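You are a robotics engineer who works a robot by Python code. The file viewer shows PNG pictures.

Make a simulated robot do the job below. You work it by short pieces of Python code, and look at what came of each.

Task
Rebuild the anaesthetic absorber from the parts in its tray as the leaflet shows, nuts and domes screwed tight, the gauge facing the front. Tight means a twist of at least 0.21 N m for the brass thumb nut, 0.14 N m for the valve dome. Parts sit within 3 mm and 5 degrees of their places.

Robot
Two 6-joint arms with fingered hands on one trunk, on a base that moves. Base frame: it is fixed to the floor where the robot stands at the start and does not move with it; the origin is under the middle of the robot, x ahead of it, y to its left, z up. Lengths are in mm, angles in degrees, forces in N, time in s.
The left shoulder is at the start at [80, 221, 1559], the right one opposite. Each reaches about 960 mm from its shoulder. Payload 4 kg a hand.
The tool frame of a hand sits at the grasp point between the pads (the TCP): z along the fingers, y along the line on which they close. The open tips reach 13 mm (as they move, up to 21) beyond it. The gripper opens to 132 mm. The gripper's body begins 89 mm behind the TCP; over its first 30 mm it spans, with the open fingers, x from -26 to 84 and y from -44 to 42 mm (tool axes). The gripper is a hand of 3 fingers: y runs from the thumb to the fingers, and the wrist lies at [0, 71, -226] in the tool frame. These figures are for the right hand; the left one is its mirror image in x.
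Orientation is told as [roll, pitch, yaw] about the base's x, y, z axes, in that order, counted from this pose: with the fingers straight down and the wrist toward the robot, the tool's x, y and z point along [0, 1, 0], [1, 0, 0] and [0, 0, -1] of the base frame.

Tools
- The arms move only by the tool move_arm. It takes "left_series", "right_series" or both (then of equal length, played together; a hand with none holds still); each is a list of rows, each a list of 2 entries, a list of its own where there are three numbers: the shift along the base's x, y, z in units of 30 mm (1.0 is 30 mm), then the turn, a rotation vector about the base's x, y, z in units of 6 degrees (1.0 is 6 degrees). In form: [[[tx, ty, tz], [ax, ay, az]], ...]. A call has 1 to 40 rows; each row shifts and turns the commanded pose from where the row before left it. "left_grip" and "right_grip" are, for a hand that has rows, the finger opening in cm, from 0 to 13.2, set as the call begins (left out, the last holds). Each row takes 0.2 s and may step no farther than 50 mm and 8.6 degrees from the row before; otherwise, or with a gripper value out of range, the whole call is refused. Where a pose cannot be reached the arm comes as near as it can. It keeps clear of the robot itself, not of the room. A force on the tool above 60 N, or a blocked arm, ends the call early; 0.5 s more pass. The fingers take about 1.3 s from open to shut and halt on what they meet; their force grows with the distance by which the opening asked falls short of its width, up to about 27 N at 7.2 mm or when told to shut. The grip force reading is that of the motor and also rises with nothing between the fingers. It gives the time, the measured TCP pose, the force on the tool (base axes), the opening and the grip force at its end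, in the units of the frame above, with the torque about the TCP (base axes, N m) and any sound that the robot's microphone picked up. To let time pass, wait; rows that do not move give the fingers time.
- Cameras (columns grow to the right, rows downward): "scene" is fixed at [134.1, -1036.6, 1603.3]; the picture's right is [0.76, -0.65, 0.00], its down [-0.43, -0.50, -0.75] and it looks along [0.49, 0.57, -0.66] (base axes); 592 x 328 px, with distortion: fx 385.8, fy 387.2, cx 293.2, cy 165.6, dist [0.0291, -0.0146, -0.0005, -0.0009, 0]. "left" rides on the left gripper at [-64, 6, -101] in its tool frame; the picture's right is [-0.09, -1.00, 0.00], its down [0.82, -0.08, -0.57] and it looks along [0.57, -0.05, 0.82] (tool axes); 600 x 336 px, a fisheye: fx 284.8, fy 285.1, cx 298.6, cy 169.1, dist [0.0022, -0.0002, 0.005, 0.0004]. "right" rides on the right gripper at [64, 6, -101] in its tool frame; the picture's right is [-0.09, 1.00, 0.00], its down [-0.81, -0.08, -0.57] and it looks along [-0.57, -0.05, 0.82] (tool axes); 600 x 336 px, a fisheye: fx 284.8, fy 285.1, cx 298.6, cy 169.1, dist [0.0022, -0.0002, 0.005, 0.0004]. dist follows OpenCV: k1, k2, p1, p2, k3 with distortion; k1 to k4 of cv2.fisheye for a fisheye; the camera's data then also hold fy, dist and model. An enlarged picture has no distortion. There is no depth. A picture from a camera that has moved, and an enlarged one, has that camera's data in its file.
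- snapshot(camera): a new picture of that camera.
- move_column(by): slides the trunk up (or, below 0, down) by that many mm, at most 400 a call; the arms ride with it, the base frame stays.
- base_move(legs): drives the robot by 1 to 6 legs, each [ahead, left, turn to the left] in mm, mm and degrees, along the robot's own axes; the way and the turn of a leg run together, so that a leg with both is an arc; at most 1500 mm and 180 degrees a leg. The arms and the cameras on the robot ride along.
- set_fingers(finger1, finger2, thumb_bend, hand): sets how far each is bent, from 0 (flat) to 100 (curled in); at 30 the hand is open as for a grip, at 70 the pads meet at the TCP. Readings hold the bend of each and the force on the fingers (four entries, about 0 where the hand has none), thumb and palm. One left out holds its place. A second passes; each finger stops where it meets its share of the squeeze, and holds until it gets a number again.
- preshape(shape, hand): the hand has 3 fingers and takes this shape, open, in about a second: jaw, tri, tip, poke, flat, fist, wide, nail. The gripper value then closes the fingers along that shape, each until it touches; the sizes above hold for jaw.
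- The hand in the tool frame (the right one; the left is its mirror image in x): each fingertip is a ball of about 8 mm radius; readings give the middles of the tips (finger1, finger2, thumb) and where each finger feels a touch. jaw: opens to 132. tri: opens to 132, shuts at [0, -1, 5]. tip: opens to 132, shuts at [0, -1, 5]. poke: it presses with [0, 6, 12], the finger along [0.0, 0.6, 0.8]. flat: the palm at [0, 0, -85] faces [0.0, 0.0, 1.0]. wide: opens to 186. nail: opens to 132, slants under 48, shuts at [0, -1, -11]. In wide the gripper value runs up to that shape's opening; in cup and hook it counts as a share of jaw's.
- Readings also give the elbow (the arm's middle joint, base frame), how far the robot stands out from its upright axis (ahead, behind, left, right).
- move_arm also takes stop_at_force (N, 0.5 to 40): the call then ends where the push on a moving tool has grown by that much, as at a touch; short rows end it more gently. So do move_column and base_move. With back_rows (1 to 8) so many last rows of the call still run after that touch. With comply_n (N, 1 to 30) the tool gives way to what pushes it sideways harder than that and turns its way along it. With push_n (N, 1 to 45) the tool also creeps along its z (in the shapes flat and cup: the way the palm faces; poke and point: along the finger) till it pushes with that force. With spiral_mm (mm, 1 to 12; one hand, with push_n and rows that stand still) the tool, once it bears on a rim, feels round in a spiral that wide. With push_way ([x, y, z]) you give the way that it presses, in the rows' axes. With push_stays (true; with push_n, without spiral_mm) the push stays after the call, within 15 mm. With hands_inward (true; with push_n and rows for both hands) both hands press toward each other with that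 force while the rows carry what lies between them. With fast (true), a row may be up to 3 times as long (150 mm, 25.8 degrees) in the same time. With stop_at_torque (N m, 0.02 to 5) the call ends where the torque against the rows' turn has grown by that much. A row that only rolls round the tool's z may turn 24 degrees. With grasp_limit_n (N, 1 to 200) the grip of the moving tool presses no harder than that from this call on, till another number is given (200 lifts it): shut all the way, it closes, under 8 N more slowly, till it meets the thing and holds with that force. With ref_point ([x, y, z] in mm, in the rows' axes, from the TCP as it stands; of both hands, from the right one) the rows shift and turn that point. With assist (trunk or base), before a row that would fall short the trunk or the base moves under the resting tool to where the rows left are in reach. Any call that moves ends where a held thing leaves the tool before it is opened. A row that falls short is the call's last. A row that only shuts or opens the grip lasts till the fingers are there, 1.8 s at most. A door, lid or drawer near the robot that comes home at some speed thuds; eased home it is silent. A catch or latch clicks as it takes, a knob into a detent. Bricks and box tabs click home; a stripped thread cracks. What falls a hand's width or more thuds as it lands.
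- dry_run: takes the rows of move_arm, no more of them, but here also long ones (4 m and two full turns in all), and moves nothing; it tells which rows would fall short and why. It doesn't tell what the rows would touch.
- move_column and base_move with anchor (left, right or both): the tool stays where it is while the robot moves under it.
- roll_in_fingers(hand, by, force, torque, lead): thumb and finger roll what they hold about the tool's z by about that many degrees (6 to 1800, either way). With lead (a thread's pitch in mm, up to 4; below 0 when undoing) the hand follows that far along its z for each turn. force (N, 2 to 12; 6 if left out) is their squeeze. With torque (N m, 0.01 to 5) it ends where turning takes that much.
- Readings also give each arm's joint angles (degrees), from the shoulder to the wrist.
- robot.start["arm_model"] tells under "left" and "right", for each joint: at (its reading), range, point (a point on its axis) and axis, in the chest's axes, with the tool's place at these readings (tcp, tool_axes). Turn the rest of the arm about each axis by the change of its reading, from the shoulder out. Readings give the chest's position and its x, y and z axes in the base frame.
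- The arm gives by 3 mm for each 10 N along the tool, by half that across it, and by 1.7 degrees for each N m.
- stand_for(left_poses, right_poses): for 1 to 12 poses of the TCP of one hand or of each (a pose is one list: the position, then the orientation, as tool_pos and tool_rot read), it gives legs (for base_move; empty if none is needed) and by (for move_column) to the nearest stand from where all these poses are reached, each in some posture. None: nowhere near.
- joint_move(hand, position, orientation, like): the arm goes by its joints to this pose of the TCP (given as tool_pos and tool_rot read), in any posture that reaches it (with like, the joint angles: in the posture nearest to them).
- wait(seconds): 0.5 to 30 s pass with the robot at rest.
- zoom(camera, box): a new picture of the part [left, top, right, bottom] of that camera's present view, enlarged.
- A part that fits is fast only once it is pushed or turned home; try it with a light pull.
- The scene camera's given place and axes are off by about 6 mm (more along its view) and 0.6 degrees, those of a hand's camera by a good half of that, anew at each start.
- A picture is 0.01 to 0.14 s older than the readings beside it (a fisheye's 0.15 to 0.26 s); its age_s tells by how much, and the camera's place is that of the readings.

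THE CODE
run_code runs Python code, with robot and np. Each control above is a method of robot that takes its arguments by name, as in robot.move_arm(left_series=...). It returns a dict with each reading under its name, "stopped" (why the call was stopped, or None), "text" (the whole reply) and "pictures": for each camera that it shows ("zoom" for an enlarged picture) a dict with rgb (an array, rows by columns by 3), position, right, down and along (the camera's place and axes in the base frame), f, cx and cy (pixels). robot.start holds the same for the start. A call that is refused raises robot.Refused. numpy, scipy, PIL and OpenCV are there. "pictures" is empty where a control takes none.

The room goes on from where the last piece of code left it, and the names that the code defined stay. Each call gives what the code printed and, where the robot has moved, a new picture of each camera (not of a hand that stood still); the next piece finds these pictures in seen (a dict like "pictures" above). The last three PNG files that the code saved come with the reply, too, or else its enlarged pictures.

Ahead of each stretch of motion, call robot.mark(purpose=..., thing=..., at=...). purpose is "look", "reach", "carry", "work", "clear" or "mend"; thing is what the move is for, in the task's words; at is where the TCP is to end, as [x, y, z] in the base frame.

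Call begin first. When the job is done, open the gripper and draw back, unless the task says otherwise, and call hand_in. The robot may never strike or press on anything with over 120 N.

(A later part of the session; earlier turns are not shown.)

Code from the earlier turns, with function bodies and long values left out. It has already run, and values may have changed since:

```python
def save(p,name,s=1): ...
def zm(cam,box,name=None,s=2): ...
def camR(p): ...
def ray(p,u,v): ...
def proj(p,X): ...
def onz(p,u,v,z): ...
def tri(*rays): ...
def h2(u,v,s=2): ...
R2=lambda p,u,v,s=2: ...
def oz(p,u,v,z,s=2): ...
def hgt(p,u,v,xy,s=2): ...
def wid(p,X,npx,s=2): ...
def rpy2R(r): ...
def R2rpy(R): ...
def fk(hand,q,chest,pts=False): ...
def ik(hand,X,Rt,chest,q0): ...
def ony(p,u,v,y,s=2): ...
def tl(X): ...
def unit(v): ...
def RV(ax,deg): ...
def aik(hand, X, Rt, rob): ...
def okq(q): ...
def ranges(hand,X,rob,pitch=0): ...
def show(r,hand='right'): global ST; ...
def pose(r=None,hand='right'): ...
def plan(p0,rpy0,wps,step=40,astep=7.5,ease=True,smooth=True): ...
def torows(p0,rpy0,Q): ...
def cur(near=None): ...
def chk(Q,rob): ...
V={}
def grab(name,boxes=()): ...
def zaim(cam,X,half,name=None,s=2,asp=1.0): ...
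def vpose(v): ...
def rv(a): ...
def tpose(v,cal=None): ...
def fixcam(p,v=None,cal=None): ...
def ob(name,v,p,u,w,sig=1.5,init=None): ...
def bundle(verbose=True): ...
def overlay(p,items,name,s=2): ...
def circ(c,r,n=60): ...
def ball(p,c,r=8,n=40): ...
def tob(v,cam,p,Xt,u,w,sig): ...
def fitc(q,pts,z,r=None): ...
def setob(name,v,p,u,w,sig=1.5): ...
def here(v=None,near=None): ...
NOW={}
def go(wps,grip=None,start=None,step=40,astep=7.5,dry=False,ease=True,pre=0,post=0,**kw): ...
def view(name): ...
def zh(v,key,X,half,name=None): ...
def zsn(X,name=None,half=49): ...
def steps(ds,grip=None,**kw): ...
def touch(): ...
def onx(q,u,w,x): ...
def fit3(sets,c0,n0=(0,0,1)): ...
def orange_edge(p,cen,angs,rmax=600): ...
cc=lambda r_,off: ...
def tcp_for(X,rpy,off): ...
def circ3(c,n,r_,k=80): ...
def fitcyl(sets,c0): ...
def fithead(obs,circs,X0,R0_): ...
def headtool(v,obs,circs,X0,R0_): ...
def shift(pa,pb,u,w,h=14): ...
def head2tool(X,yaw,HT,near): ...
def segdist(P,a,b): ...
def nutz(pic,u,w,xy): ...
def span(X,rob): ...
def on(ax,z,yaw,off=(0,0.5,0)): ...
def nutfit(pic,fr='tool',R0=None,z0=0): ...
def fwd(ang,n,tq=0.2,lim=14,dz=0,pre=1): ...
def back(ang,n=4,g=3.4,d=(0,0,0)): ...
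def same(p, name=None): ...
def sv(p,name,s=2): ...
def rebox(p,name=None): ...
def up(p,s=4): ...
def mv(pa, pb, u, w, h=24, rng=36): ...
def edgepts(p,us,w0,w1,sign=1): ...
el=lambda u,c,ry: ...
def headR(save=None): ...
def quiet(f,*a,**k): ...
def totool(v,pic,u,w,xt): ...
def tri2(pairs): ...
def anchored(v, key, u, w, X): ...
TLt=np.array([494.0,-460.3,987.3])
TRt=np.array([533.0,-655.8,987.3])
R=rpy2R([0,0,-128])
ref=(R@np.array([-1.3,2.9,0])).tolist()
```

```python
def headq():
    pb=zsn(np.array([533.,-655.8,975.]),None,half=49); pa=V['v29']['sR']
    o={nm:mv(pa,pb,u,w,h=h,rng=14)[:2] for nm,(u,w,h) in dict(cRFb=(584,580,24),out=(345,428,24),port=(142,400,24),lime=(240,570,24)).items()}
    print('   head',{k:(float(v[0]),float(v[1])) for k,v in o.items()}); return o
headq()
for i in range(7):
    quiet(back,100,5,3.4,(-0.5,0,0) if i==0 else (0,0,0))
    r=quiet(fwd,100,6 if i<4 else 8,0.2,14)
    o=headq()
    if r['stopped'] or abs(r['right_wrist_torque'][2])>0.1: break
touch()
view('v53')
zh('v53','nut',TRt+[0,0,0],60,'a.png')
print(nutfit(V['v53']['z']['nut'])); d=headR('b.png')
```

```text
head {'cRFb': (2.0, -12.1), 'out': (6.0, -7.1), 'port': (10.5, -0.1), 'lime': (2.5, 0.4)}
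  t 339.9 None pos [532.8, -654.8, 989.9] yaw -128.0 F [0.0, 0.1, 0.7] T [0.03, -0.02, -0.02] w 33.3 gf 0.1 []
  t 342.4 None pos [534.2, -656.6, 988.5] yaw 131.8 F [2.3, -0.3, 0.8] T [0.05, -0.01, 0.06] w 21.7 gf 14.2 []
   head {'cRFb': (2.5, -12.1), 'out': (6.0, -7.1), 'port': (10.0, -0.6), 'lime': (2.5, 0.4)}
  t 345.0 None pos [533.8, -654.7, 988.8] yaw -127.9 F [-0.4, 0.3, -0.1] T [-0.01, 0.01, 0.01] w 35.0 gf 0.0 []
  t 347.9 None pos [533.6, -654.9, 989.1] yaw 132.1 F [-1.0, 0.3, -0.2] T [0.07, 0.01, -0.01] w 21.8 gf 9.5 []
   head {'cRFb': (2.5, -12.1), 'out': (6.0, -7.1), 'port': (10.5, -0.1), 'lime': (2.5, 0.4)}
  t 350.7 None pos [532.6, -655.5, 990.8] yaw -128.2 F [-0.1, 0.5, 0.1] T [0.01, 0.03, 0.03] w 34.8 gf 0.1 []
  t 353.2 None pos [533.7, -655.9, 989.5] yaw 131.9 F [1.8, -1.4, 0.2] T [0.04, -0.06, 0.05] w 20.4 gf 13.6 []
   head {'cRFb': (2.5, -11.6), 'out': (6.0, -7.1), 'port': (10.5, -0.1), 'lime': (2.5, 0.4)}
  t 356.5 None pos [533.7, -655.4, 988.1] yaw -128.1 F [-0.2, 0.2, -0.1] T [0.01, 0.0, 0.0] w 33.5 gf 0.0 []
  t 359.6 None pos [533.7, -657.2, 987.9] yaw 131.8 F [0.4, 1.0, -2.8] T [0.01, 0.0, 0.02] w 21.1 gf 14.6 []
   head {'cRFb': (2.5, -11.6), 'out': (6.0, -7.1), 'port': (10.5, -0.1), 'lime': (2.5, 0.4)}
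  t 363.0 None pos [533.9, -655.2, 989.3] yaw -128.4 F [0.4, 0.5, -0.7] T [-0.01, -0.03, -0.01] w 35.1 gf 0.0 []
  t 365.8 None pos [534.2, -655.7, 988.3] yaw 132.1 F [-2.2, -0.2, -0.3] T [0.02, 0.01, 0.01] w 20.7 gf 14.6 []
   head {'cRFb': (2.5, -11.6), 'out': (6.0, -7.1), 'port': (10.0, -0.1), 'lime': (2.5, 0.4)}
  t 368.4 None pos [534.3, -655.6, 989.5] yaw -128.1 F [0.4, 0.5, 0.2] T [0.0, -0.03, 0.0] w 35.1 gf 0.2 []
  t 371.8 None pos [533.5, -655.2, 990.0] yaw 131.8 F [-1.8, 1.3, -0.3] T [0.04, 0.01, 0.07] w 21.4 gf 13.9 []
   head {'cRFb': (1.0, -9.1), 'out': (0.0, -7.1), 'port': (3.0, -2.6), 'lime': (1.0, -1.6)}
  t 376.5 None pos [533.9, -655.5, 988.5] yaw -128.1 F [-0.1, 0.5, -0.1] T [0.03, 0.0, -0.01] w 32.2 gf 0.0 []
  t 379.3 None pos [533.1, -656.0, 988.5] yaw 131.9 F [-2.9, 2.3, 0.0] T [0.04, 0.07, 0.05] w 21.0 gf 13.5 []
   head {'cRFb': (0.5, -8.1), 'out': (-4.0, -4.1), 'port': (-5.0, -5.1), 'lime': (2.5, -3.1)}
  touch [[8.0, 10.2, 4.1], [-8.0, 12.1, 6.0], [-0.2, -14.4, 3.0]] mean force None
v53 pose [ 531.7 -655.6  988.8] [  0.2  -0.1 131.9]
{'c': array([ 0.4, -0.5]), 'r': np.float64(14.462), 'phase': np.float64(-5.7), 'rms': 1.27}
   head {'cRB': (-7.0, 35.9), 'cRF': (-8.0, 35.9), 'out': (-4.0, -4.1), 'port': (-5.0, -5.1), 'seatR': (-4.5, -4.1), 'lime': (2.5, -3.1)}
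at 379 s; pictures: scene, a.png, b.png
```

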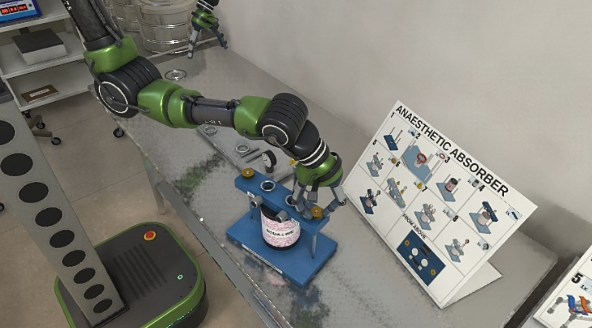

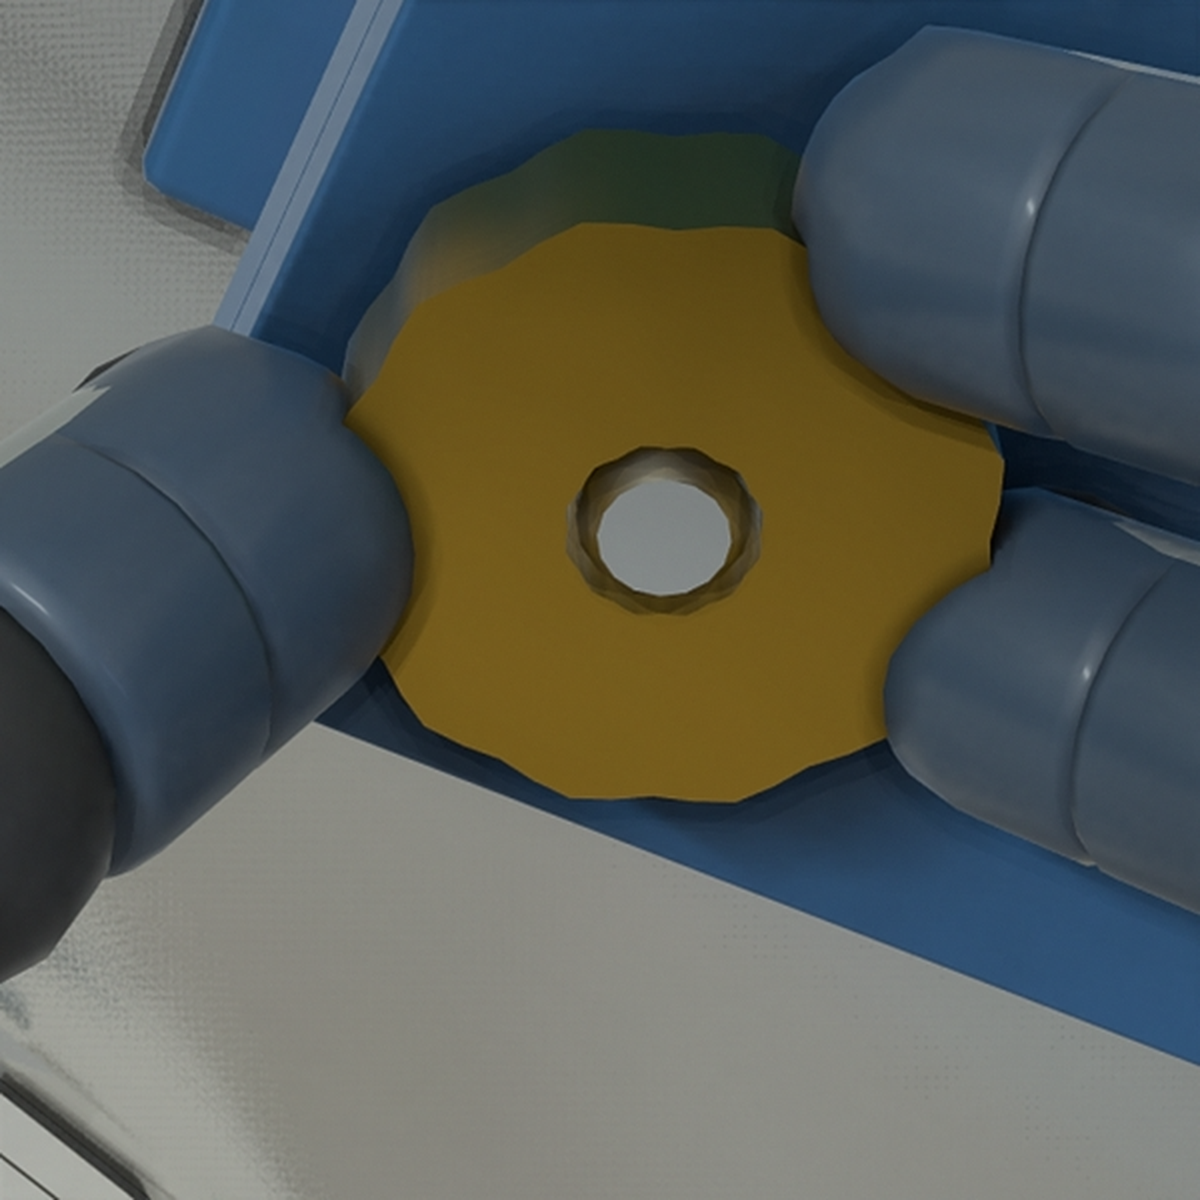

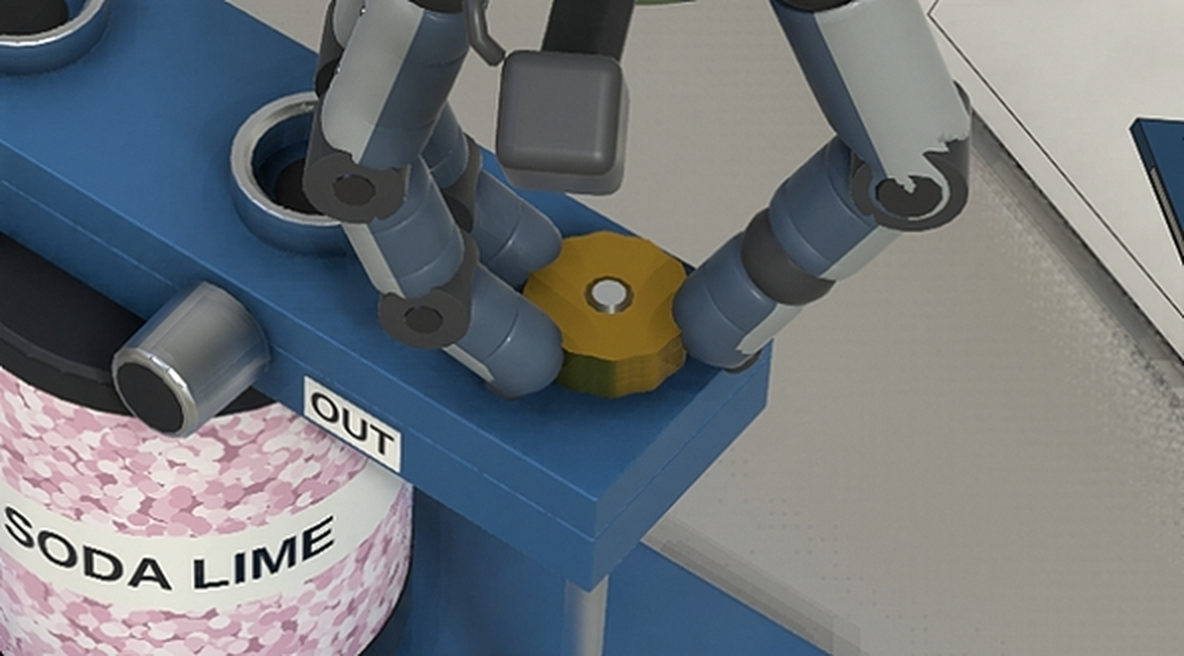

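```python
for i in range(4):
    quiet(back,100,5,3.4,(0.3,0,-0.6) if i==0 else (0,0,-0.3))
    r=quiet(fwd,100,10,0.2,14)
    o=headq()
    if r['stopped'] or abs(r['right_wrist_torque'][2])>0.13: break
touch()
view('v54')
zh('v54','nut',TRt+[0,0,0],60,'a.png')
print(nutfit(V['v54']['z']['nut'])); d=headR('b.png')
V['v54']['sL']=zsn(np.array([494.0,-460.3,990.]),'c.png',half=49)
```

```text
t 382.0 None pos [532.4, -655.2, 989.6] yaw -128.0 F [-0.1, 0.5, -0.5] T [0.02, -0.02, 0.02] w 34.2 gf 0.0 []
  t 385.5 None pos [532.3, -656.1, 988.3] yaw 131.8 F [-3.0, -1.7, 0.1] T [0.06, 0.05, 0.05] w 22.6 gf 14.2 []
   head {'cRFb': (0.5, -7.6), 'out': (-4.5, -3.1), 'port': (-5.5, -4.6), 'lime': (2.0, -2.6)}
  t 388.1 None pos [534.1, -656.0, 988.2] yaw -127.9 F [-0.2, -0.1, -0.4] T [-0.01, -0.03, 0.0] w 34.0 gf 0.2 []
  t 391.7 None pos [532.7, -655.1, 987.2] yaw 131.8 F [-3.0, -0.8, -0.3] T [0.01, 0.05, 0.07] w 21.8 gf 13.5 []
   head {'cRFb': (0.5, -6.6), 'out': (-4.0, -2.1), 'port': (-5.5, -4.1), 'lime': (2.0, -2.1)}
  t 394.1 None pos [534.8, -655.4, 987.9] yaw -127.8 F [-0.8, 0.1, -0.4] T [0.02, -0.01, 0.05] w 33.2 gf 0.1 []
  t 397.3 stopped in row 11 (right hand): the torque grew by the amount asked; the commanded pose is now the measured one pos [533.6, -657.2, 987.4] yaw 144.8 F [-1.2, -3.4, 0.6] T [0.0, 0.03, 0.06] w 21.1 gf 13.7 []
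   head {'cRFb': (0.5, -5.6), 'out': (-4.0, -1.6), 'port': (-6.0, -4.1), 'lime': (2.0, -2.1)}
  touch [[8.0, 11.2, 4.2], [-8.3, 13.0, 5.3], [0.3, -13.6, 4.6]] mean force None
v54 pose [ 532.4 -658.1  987.9] [  0.2  -0.1 144.8]
{'c': array([-1.5,  0.7]), 'r': np.float64(14.568), 'phase': np.float64(11.6), 'rms': 1.18}
   head {'cRB': (-7.0, 30.9), 'cRF': (-13.5, 35.9), 'out': (-4.0, -1.6), 'port': (-6.0, -4.1), 'seatR': (-10.0, -3.6), 'lime': (2.0, -2.1)}
at 397 s; pictures: scene, right, a.png, b.png, c.png
```

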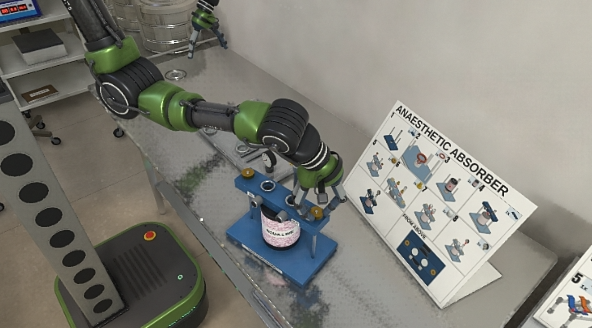

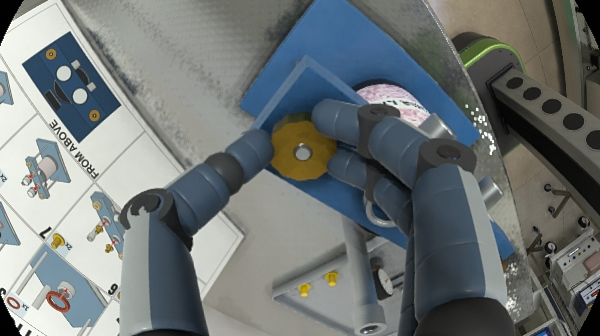

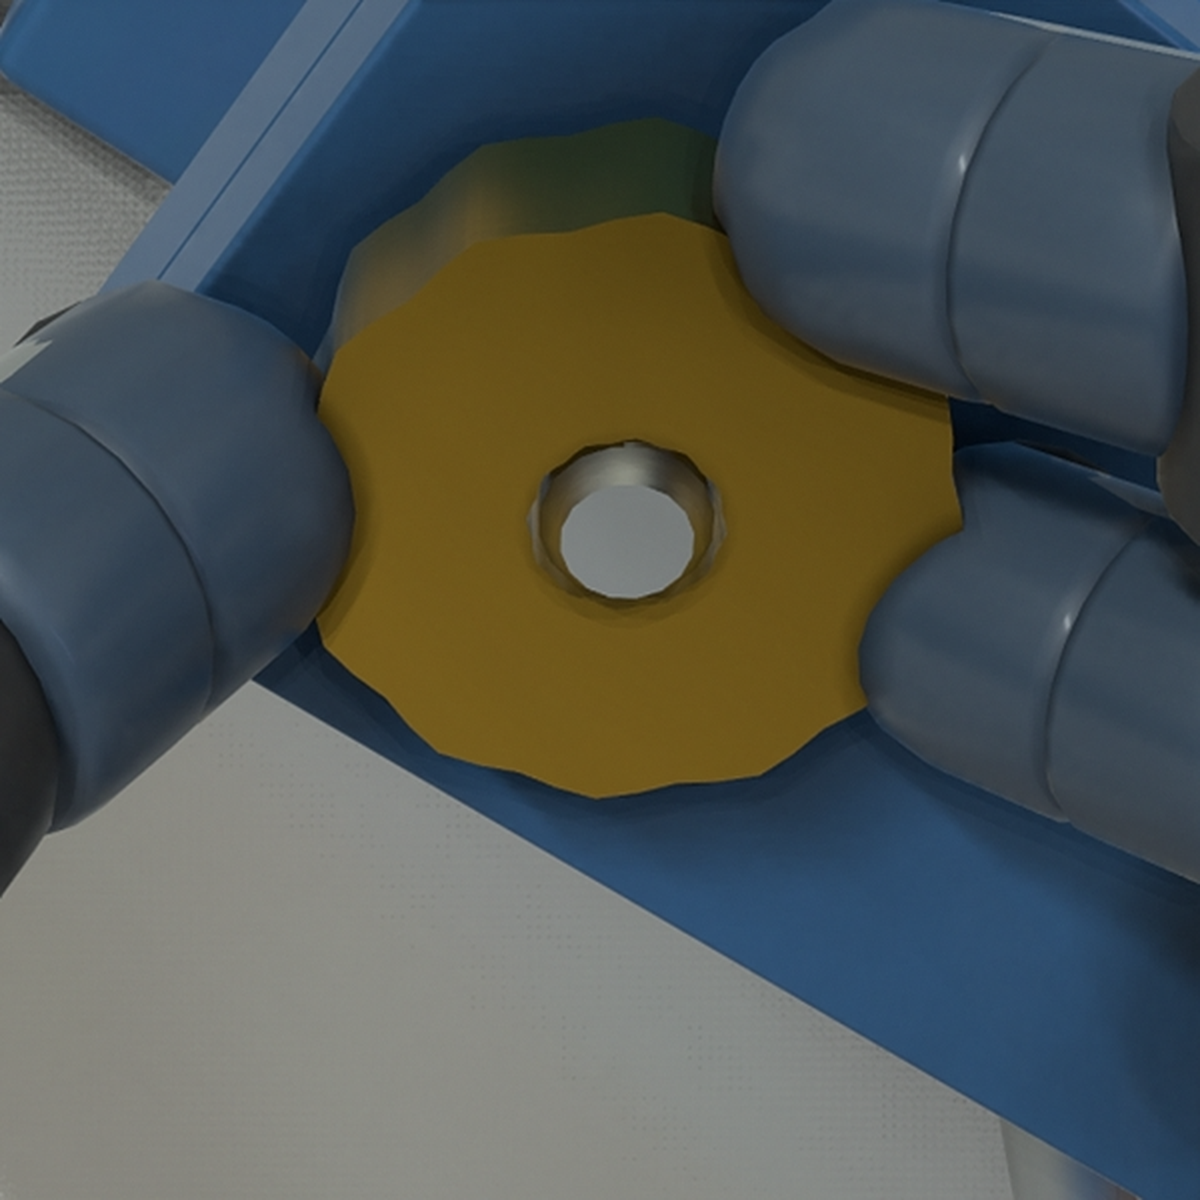

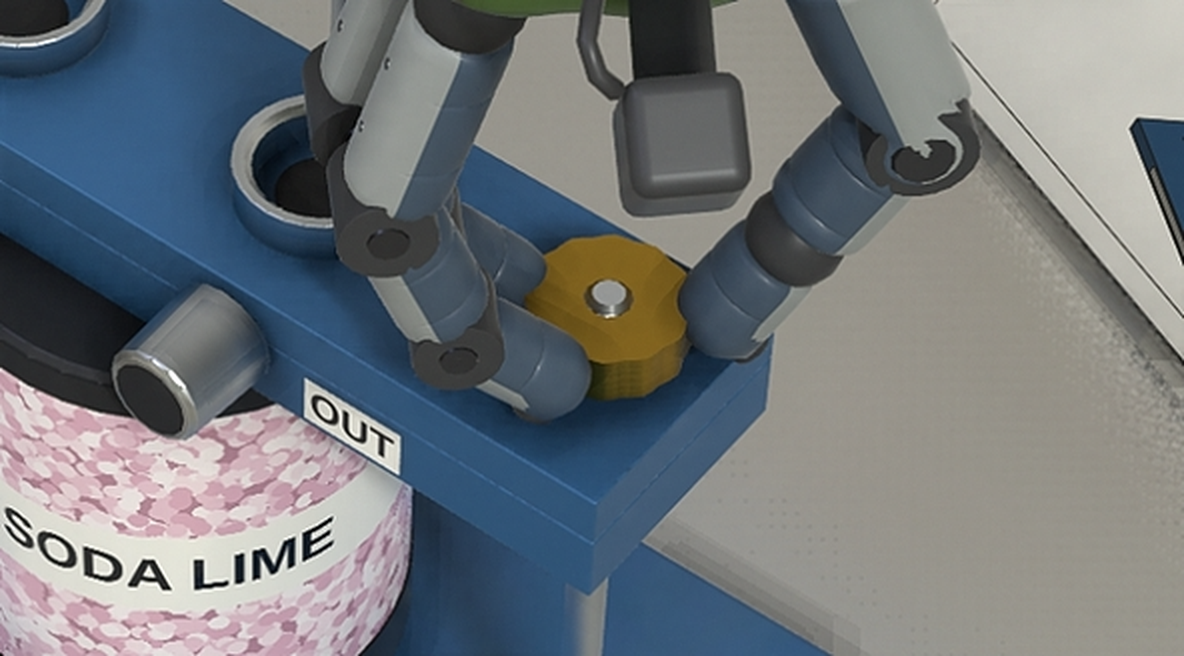

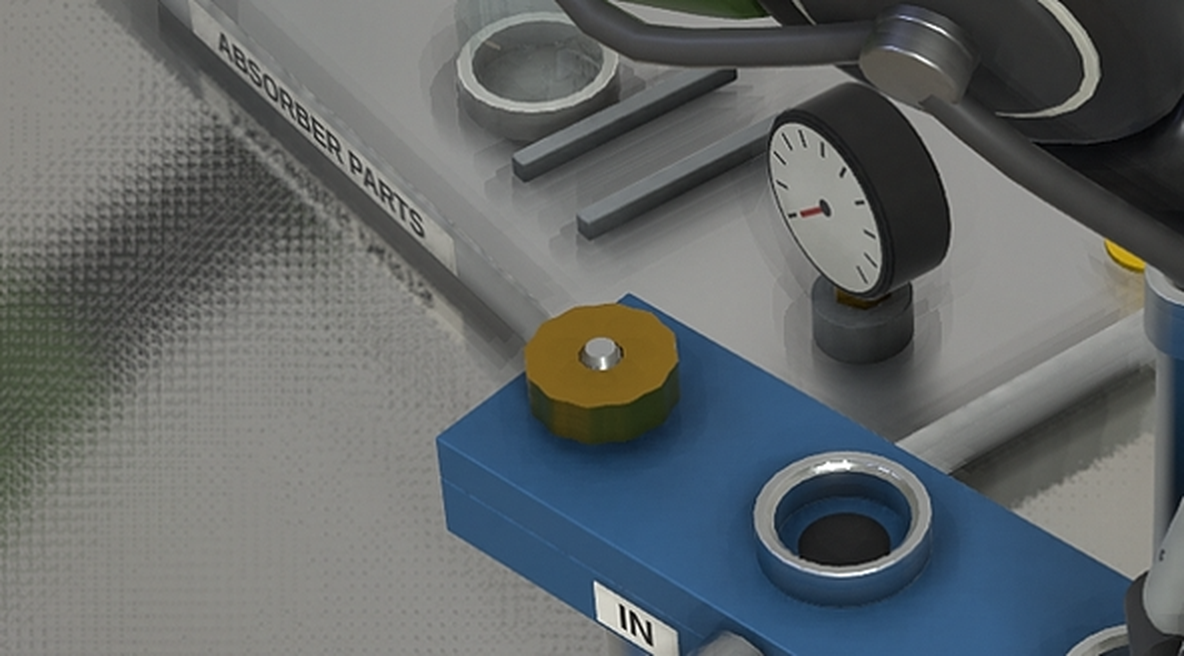

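```python
r=quiet(steps,[[0]*6]+[[0,0,0,0,0,-2]]*4+[[0]*6]*2,grip=0,grasp_limit_n=20,stop_at_torque=0.3)
touch(); print([l for l in r['text'].split('\n') if 'mean' in l or 'finger forces' in l])
view('v55')
zh('v55','nut',TRt+[0,0,0],60,'a.png')
print(nutfit(V['v55']['z']['nut']))
```

```text
t 398.8 None pos [532.3, -658.0, 987.1] yaw 137.0 F [-5.0, -3.8, 0.6] T [0.03, 0.03, 0.02] w 21.0 gf 20.1 []
  touch [[7.1, 10.1, 3.6], [-8.8, 13.5, 4.3], [-2.5, -13.9, 2.6]] mean force [-5.59, -3.33, 0.13]
['left_mean force: [0.12, -0.41, 0.02]', 'left_finger forces: [0.1, 0.0, 0.0, 0.0, 0.0, 0.0]', 'right_mean force: [-5.59, -3.33, 0.13]', 'right_finger forces: [11.8, 13.5, 0.1, 0.0, 16.0, 0.0]']
v55 pose [ 531.3 -658.7  986.9] [  0.1  -0.1 137. ]
{'c': array([-2.9,  0.9]), 'r': np.float64(14.472), 'phase': np.float64(8.1), 'rms': 1.27}
at 399 s; pictures: scene, right, a.png
```

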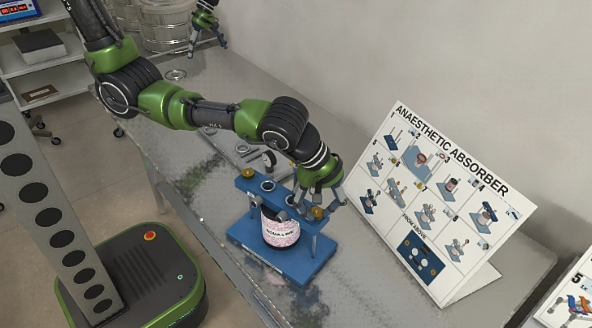

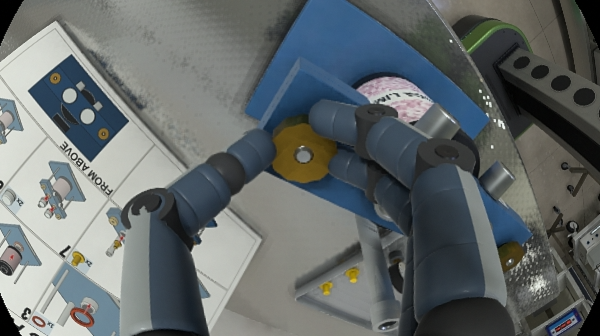

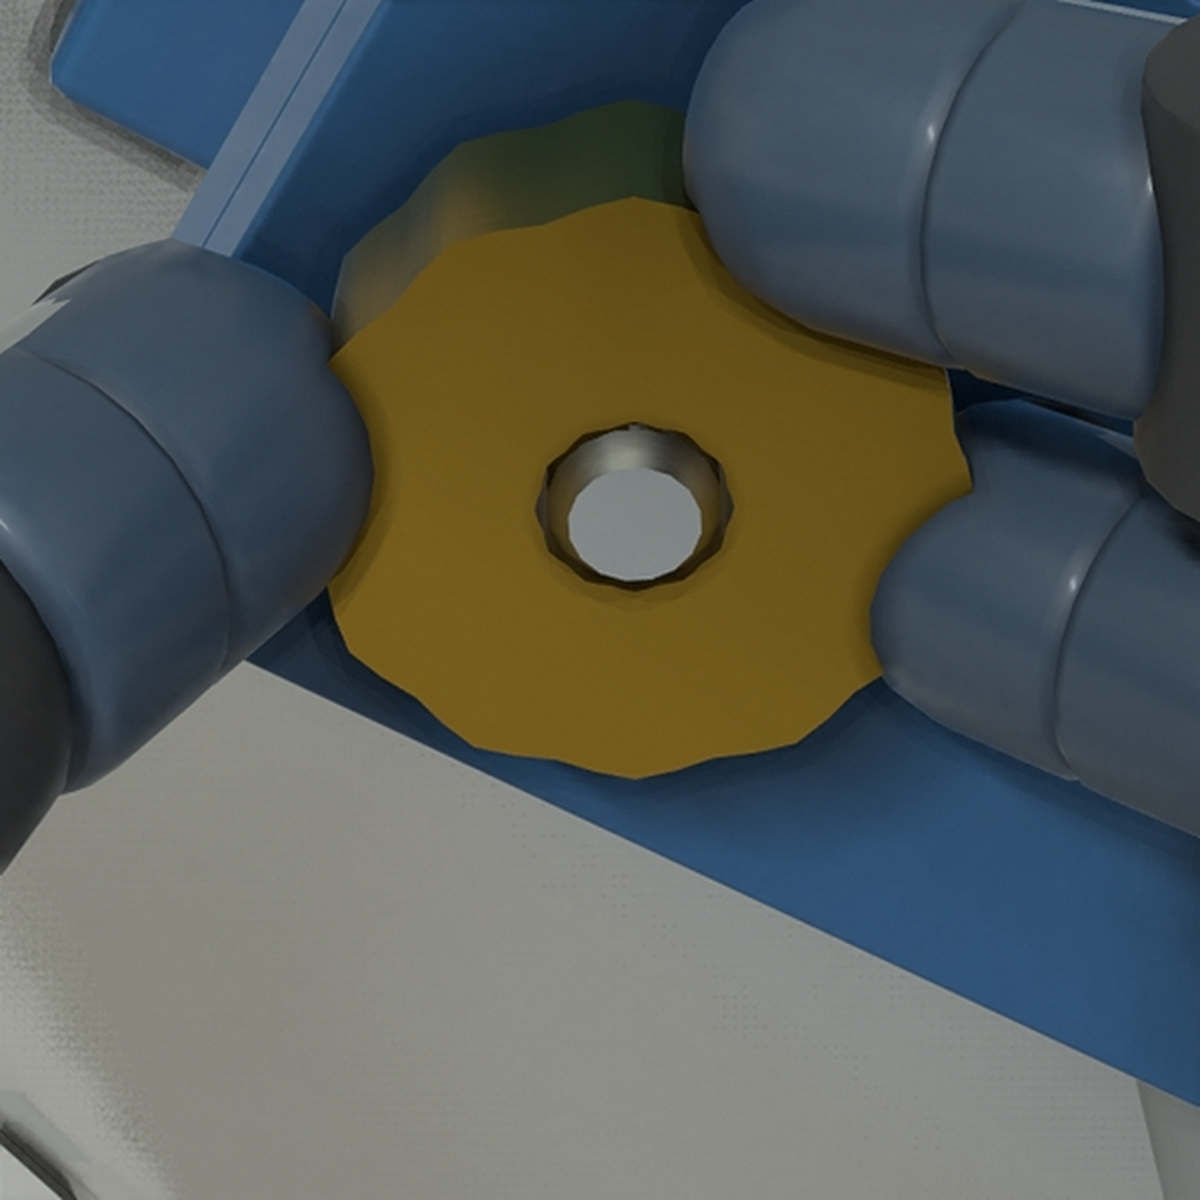

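```python
def nutang(v,key='nut'):
    o=nutfit(V[v]['z'][key]); X,R=tpose(v); yaw=R2rpy(R)[2]
    # tool angle grows clockwise seen from above
    return round(float((o['phase']-yaw)%30),1),o
quiet(steps,[[0]*6,[0.6,2.4,-0.6]]+[[0,0,0,0,0,19]]*5,grip=3.4)
view('v56'); zh('v56','nut',TRt,60,'a.png'); print(nutang('v54'),nutang('v55'),nutang('v56'))
r=quiet(fwd,72,12,0.3,20)
touch()
view('v57'); zh('v57','nut',TRt,60,'b.png'); print(nutang('v57')); o=headq()
```

```text
t 402.0 None pos [534.1, -654.5, 986.7] yaw -127.9 F [-0.2, -0.2, 0.4] T [-0.01, 0.01, 0.0] w 35.3 gf 0.1 []
v56 pose [ 534.  -654.7  987.4] [   0.2    0.  -127.9]
(16.8, {'c': array([-1.5,  0.7]), 'r': np.float64(14.568), 'phase': np.float64(11.6), 'rms': 1.18}) (21.1, {'c': array([-2.9,  0.9]), 'r': np.float64(14.472), 'phase': np.float64(8.1), 'rms': 1.27}) (15.7, {'c': array([0.3, 0.6]), 'r': np.float64(15.054), 'phase': np.float64(7.8), 'rms': 0.77})
  t 405.9 stopped in row 9 (right hand): the torque grew by the amount asked; the commanded pose is now the measured one pos [534.6, -657.6, 985.4] yaw -164.4 F [1.0, -2.6, -0.1] T [0.0, 0.03, 0.1] w 20.5 gf 19.8 []
  touch [[8.6, 11.7, 5.8], [-8.6, 14.9, 4.6], [0.0, -12.8, 2.7]] mean force None
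v57 pose [ 534.4 -657.3  986.1] [   0.2   -0.2 -164.4]
(16.0, {'c': array([-0.4,  1.1]), 'r': np.float64(14.772), 'phase': np.float64(1.6), 'rms': 1.66})
   head {'cRFb': (0.5, -5.6), 'out': (-4.0, -1.6), 'port': (-6.0, -4.1), 'lime': (2.0, -2.1)}
at 406 s; pictures: scene, right, a.png, b.png
```

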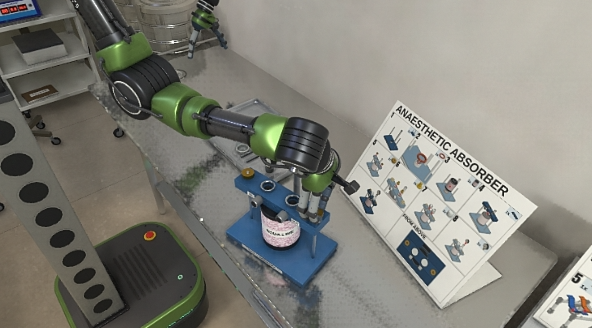

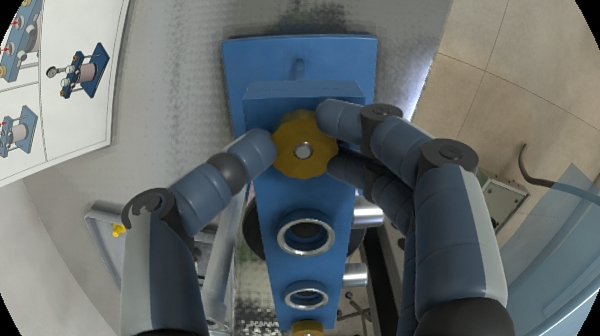

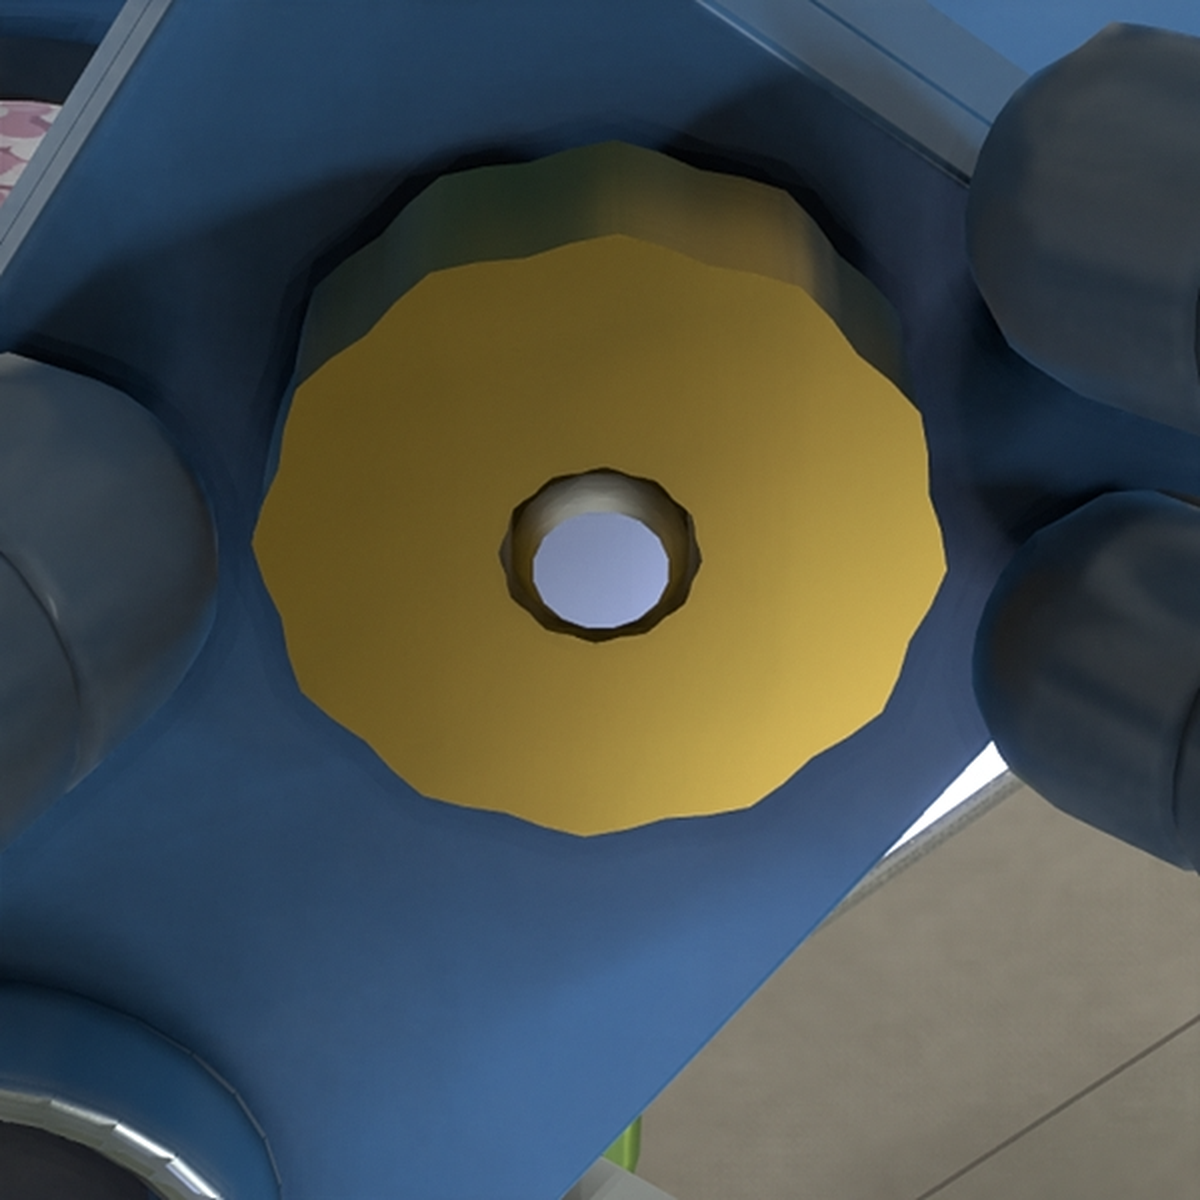

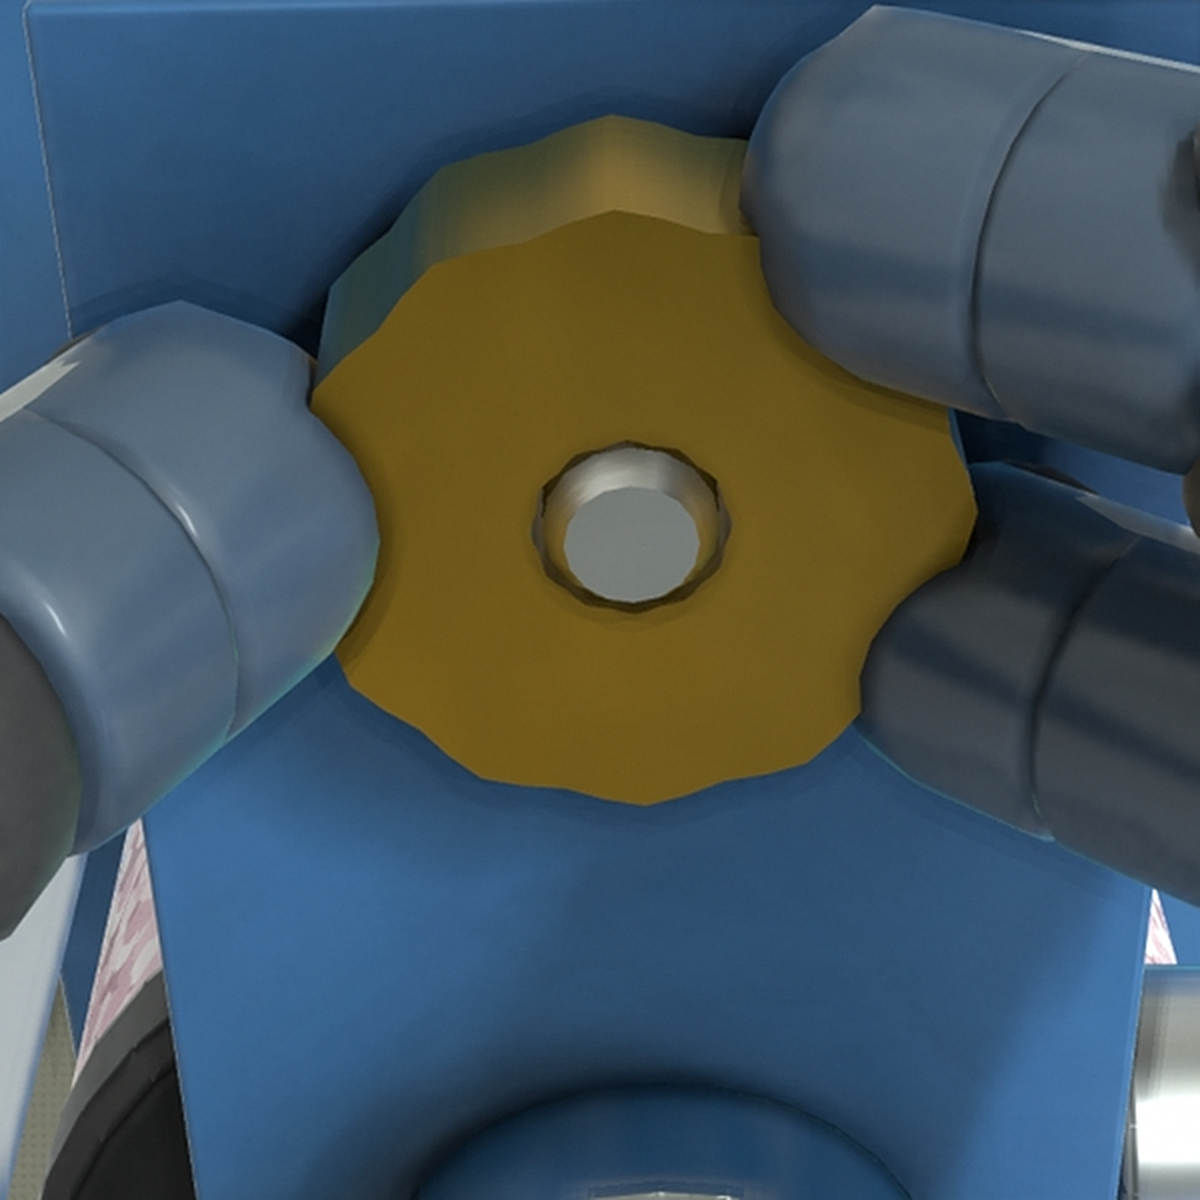

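```python
r=quiet(steps,[[0,0,0,0,0,-4]]*7,stop_at_torque=0.22)
touch()
view('v58'); zh('v58','nut',TRt,60,'b.png'); print(nutang('v58')); o=headq()
```

```text
t 406.9 stopped in row 4 (right hand): the torque grew by the amount asked; the commanded pose is now the measured one pos [534.9, -658.1, 985.3] yaw -169.1 F [1.1, -2.0, 0.7] T [-0.03, -0.01, 0.28] w 20.4 gf 19.5 []
  touch [[7.5, 11.3, 4.2], [-8.5, 13.9, 5.1], [1.3, -13.5, 2.7]] mean force None
v58 pose [ 535.3 -657.9  986.3] [   0.2   -0.2 -169.1]
(15.2, {'c': array([-0.9,  1.5]), 'r': np.float64(14.763), 'phase': np.float64(-3.9), 'rms': 1.57})
   head {'cRFb': (0.0, -4.6), 'out': (-4.0, -1.6), 'port': (-6.0, -4.1), 'lime': (2.0, -2.1)}
at 407 s; pictures: scene, right, b.png
```

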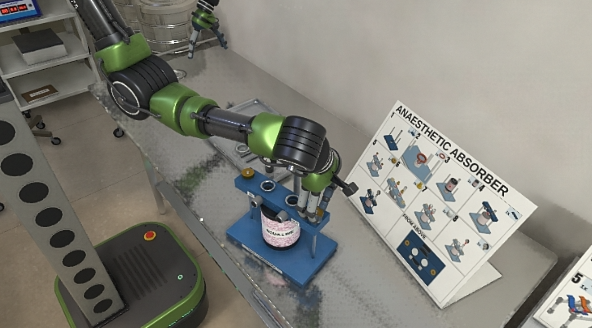

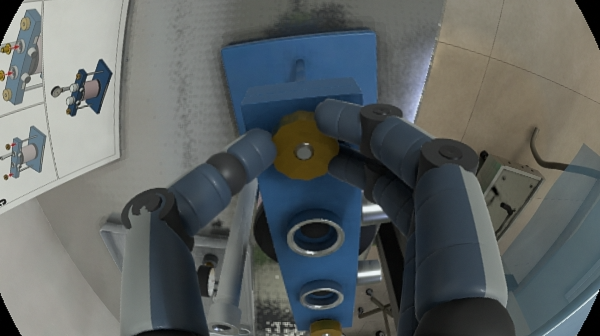

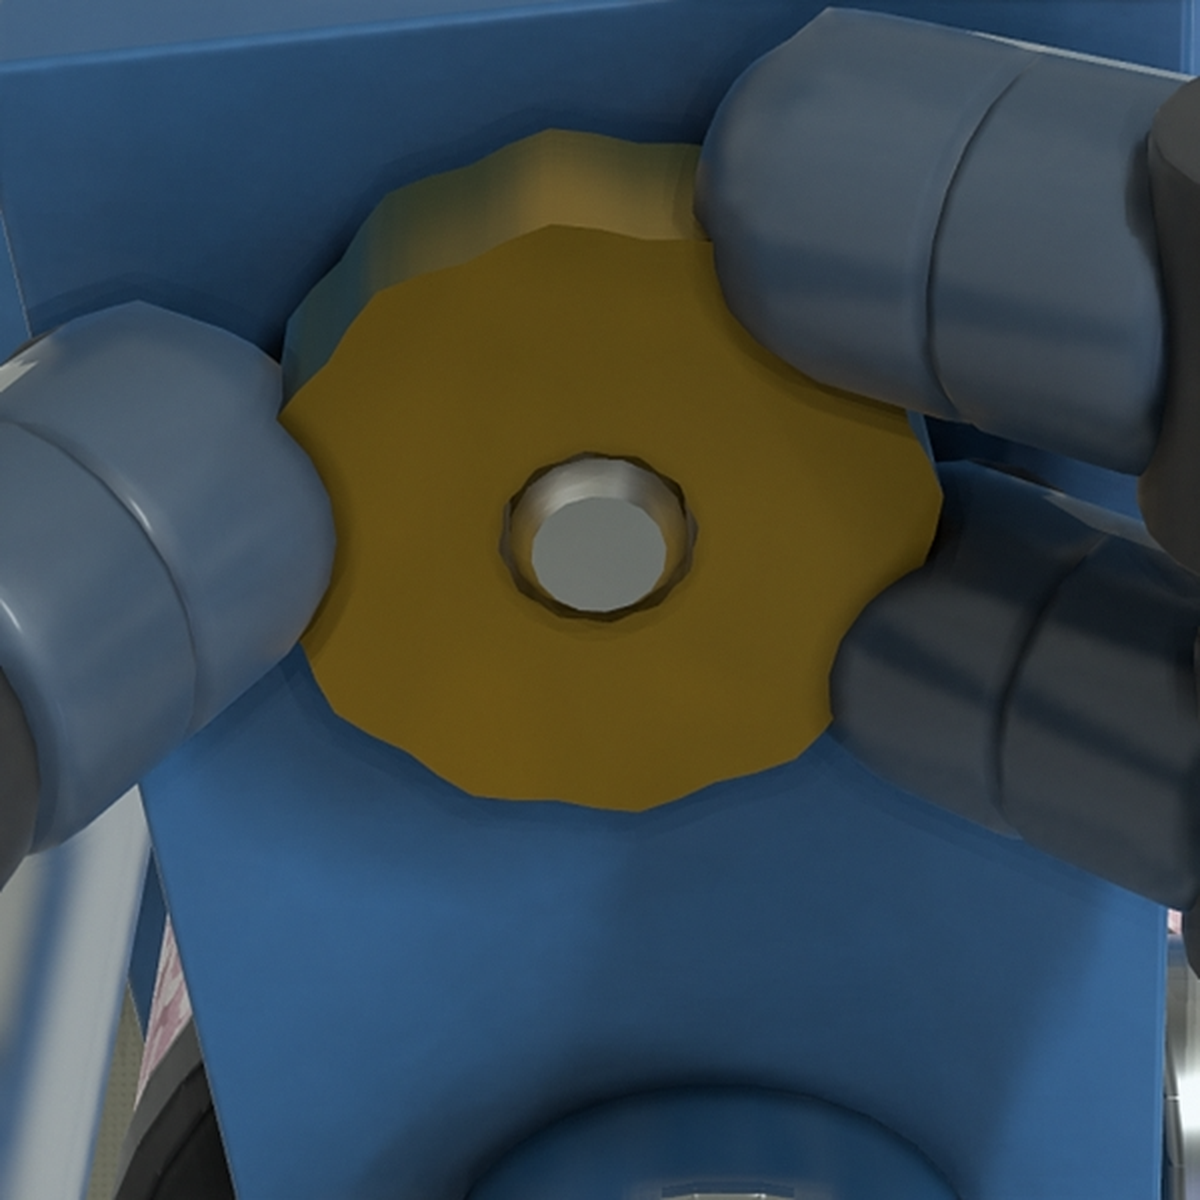

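```python
NOW['pose']=here('v58',-169)
wps=[([533.5,-656,1006],[0,0,-166]),([515,-615,1014],[0,0,-160]),([496,-540,1014],[0,0,-150]),([493.5,-470,1011],[0,0,-143]),([494,-460,1002],[0,0,-139]),([494,-460,987.0],[0,0,-136])]
go(wps,dry=True,step=25,astep=6)
robot.mark(purpose='reach',thing='left brass thumb nut',at=[494,-460,987])
r=go(wps,grip=3.8,step=25,astep=6,pre=1)
touch()
view('v59'); zh('v59','nut',TLt,60,'a.png'); print(nutang('v59')); o=headq()
V['v59']['sR']=zsn(TRt,'b.png')
```

```text
[ 535. -657.  999.    0.   -0. -167.] [ 70.  20.   0.  77.  39. -91. 100.] 608 
[ 527. -643. 1011.    0.    0. -163.] [ 70.  18.   0.  82.  40. -96.  99.] 591 
[ 517. -620. 1014.    0.    0. -161.] [ 70.  15.   0.  87.  40. -99.  98.] 572 
[ 509. -597. 1014.    0.    0. -157.] [  70.   12.    0.   92.   41. -102.   96.] 555 
[ 502. -573. 1014.    0.    0. -154.] [  70.    8.    0.   96.   41. -104.   95.] 538 
[ 497. -549. 1014.    0.    0. -151.] [  69.    5.    0.   99.   41. -107.   93.] 522 
[ 495. -524. 1014.    0.    0. -149.] [  68.    2.    0.  103.   42. -108.   93.] 506 
[ 494. -500. 1013.    0.    0. -147.] [  67.   -1.    0.  107.   42. -109.   92.] 490 
[ 494. -475. 1012.    0.    0. -144.] [  65.   -4.    0.  109.   42. -109.   91.] 477 
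[ 494. -460.  999.    0.    0. -138.] [  64.   -5.    0.  109.   41. -110.   87.] 480 
[ 494. -460.  987.    0.    0. -136.] [  64.   -5.    0.  106.   40. -110.   84.] 491 
11 every row is in reach
right fingertips at the last pose, as now bent (base frame): [[491.0, -477.0, 984.0], [473.0, -462.0, 983.0], [508.0, -445.0, 985.0]]
t 410.6 stopped: None
  tool_pos [495.1, -456.7, 990.0] | tool_rot [0.0, 0.1, -136.5] | wrist_force [-0.3, -0.7, -0.4] | wrist_torque [-0.01, 0.01, -0.01] | grip_width 38.8 | grasp_force 0.1 | finger forces [0.0, 0.1, 0.0, 0.0, 0.0, 0.0] | fingertips [[11.9, 27.4, 5.7], [-12.1, 27.3, 5.5], [-0.4, -28.5, 3.5]] | joint angles [64.1, -5.6, 0.0, 107.5, 41.0, -110.3, 84.3]
  >> right joints allow a turn about the tool's z of: [90.0, 0.0]
  cmd [ 494. -460.  987.    0.    0. -136.]
  touch None mean force None
v59 pose [ 494.7 -457.3  990.7] [  -0.1    0.1 -136.5]
(16.0, {'c': array([5.2, 1.8]), 'r': np.float64(14.17), 'phase': np.float64(-0.5), 'rms': 0.21})
   head {'cRFb': (0.5, -5.6), 'out': (-4.0, -2.1), 'port': (-5.5, -4.1), 'lime': (2.0, -2.6)}
at 411 s; pictures: scene, right, a.png, b.png
```

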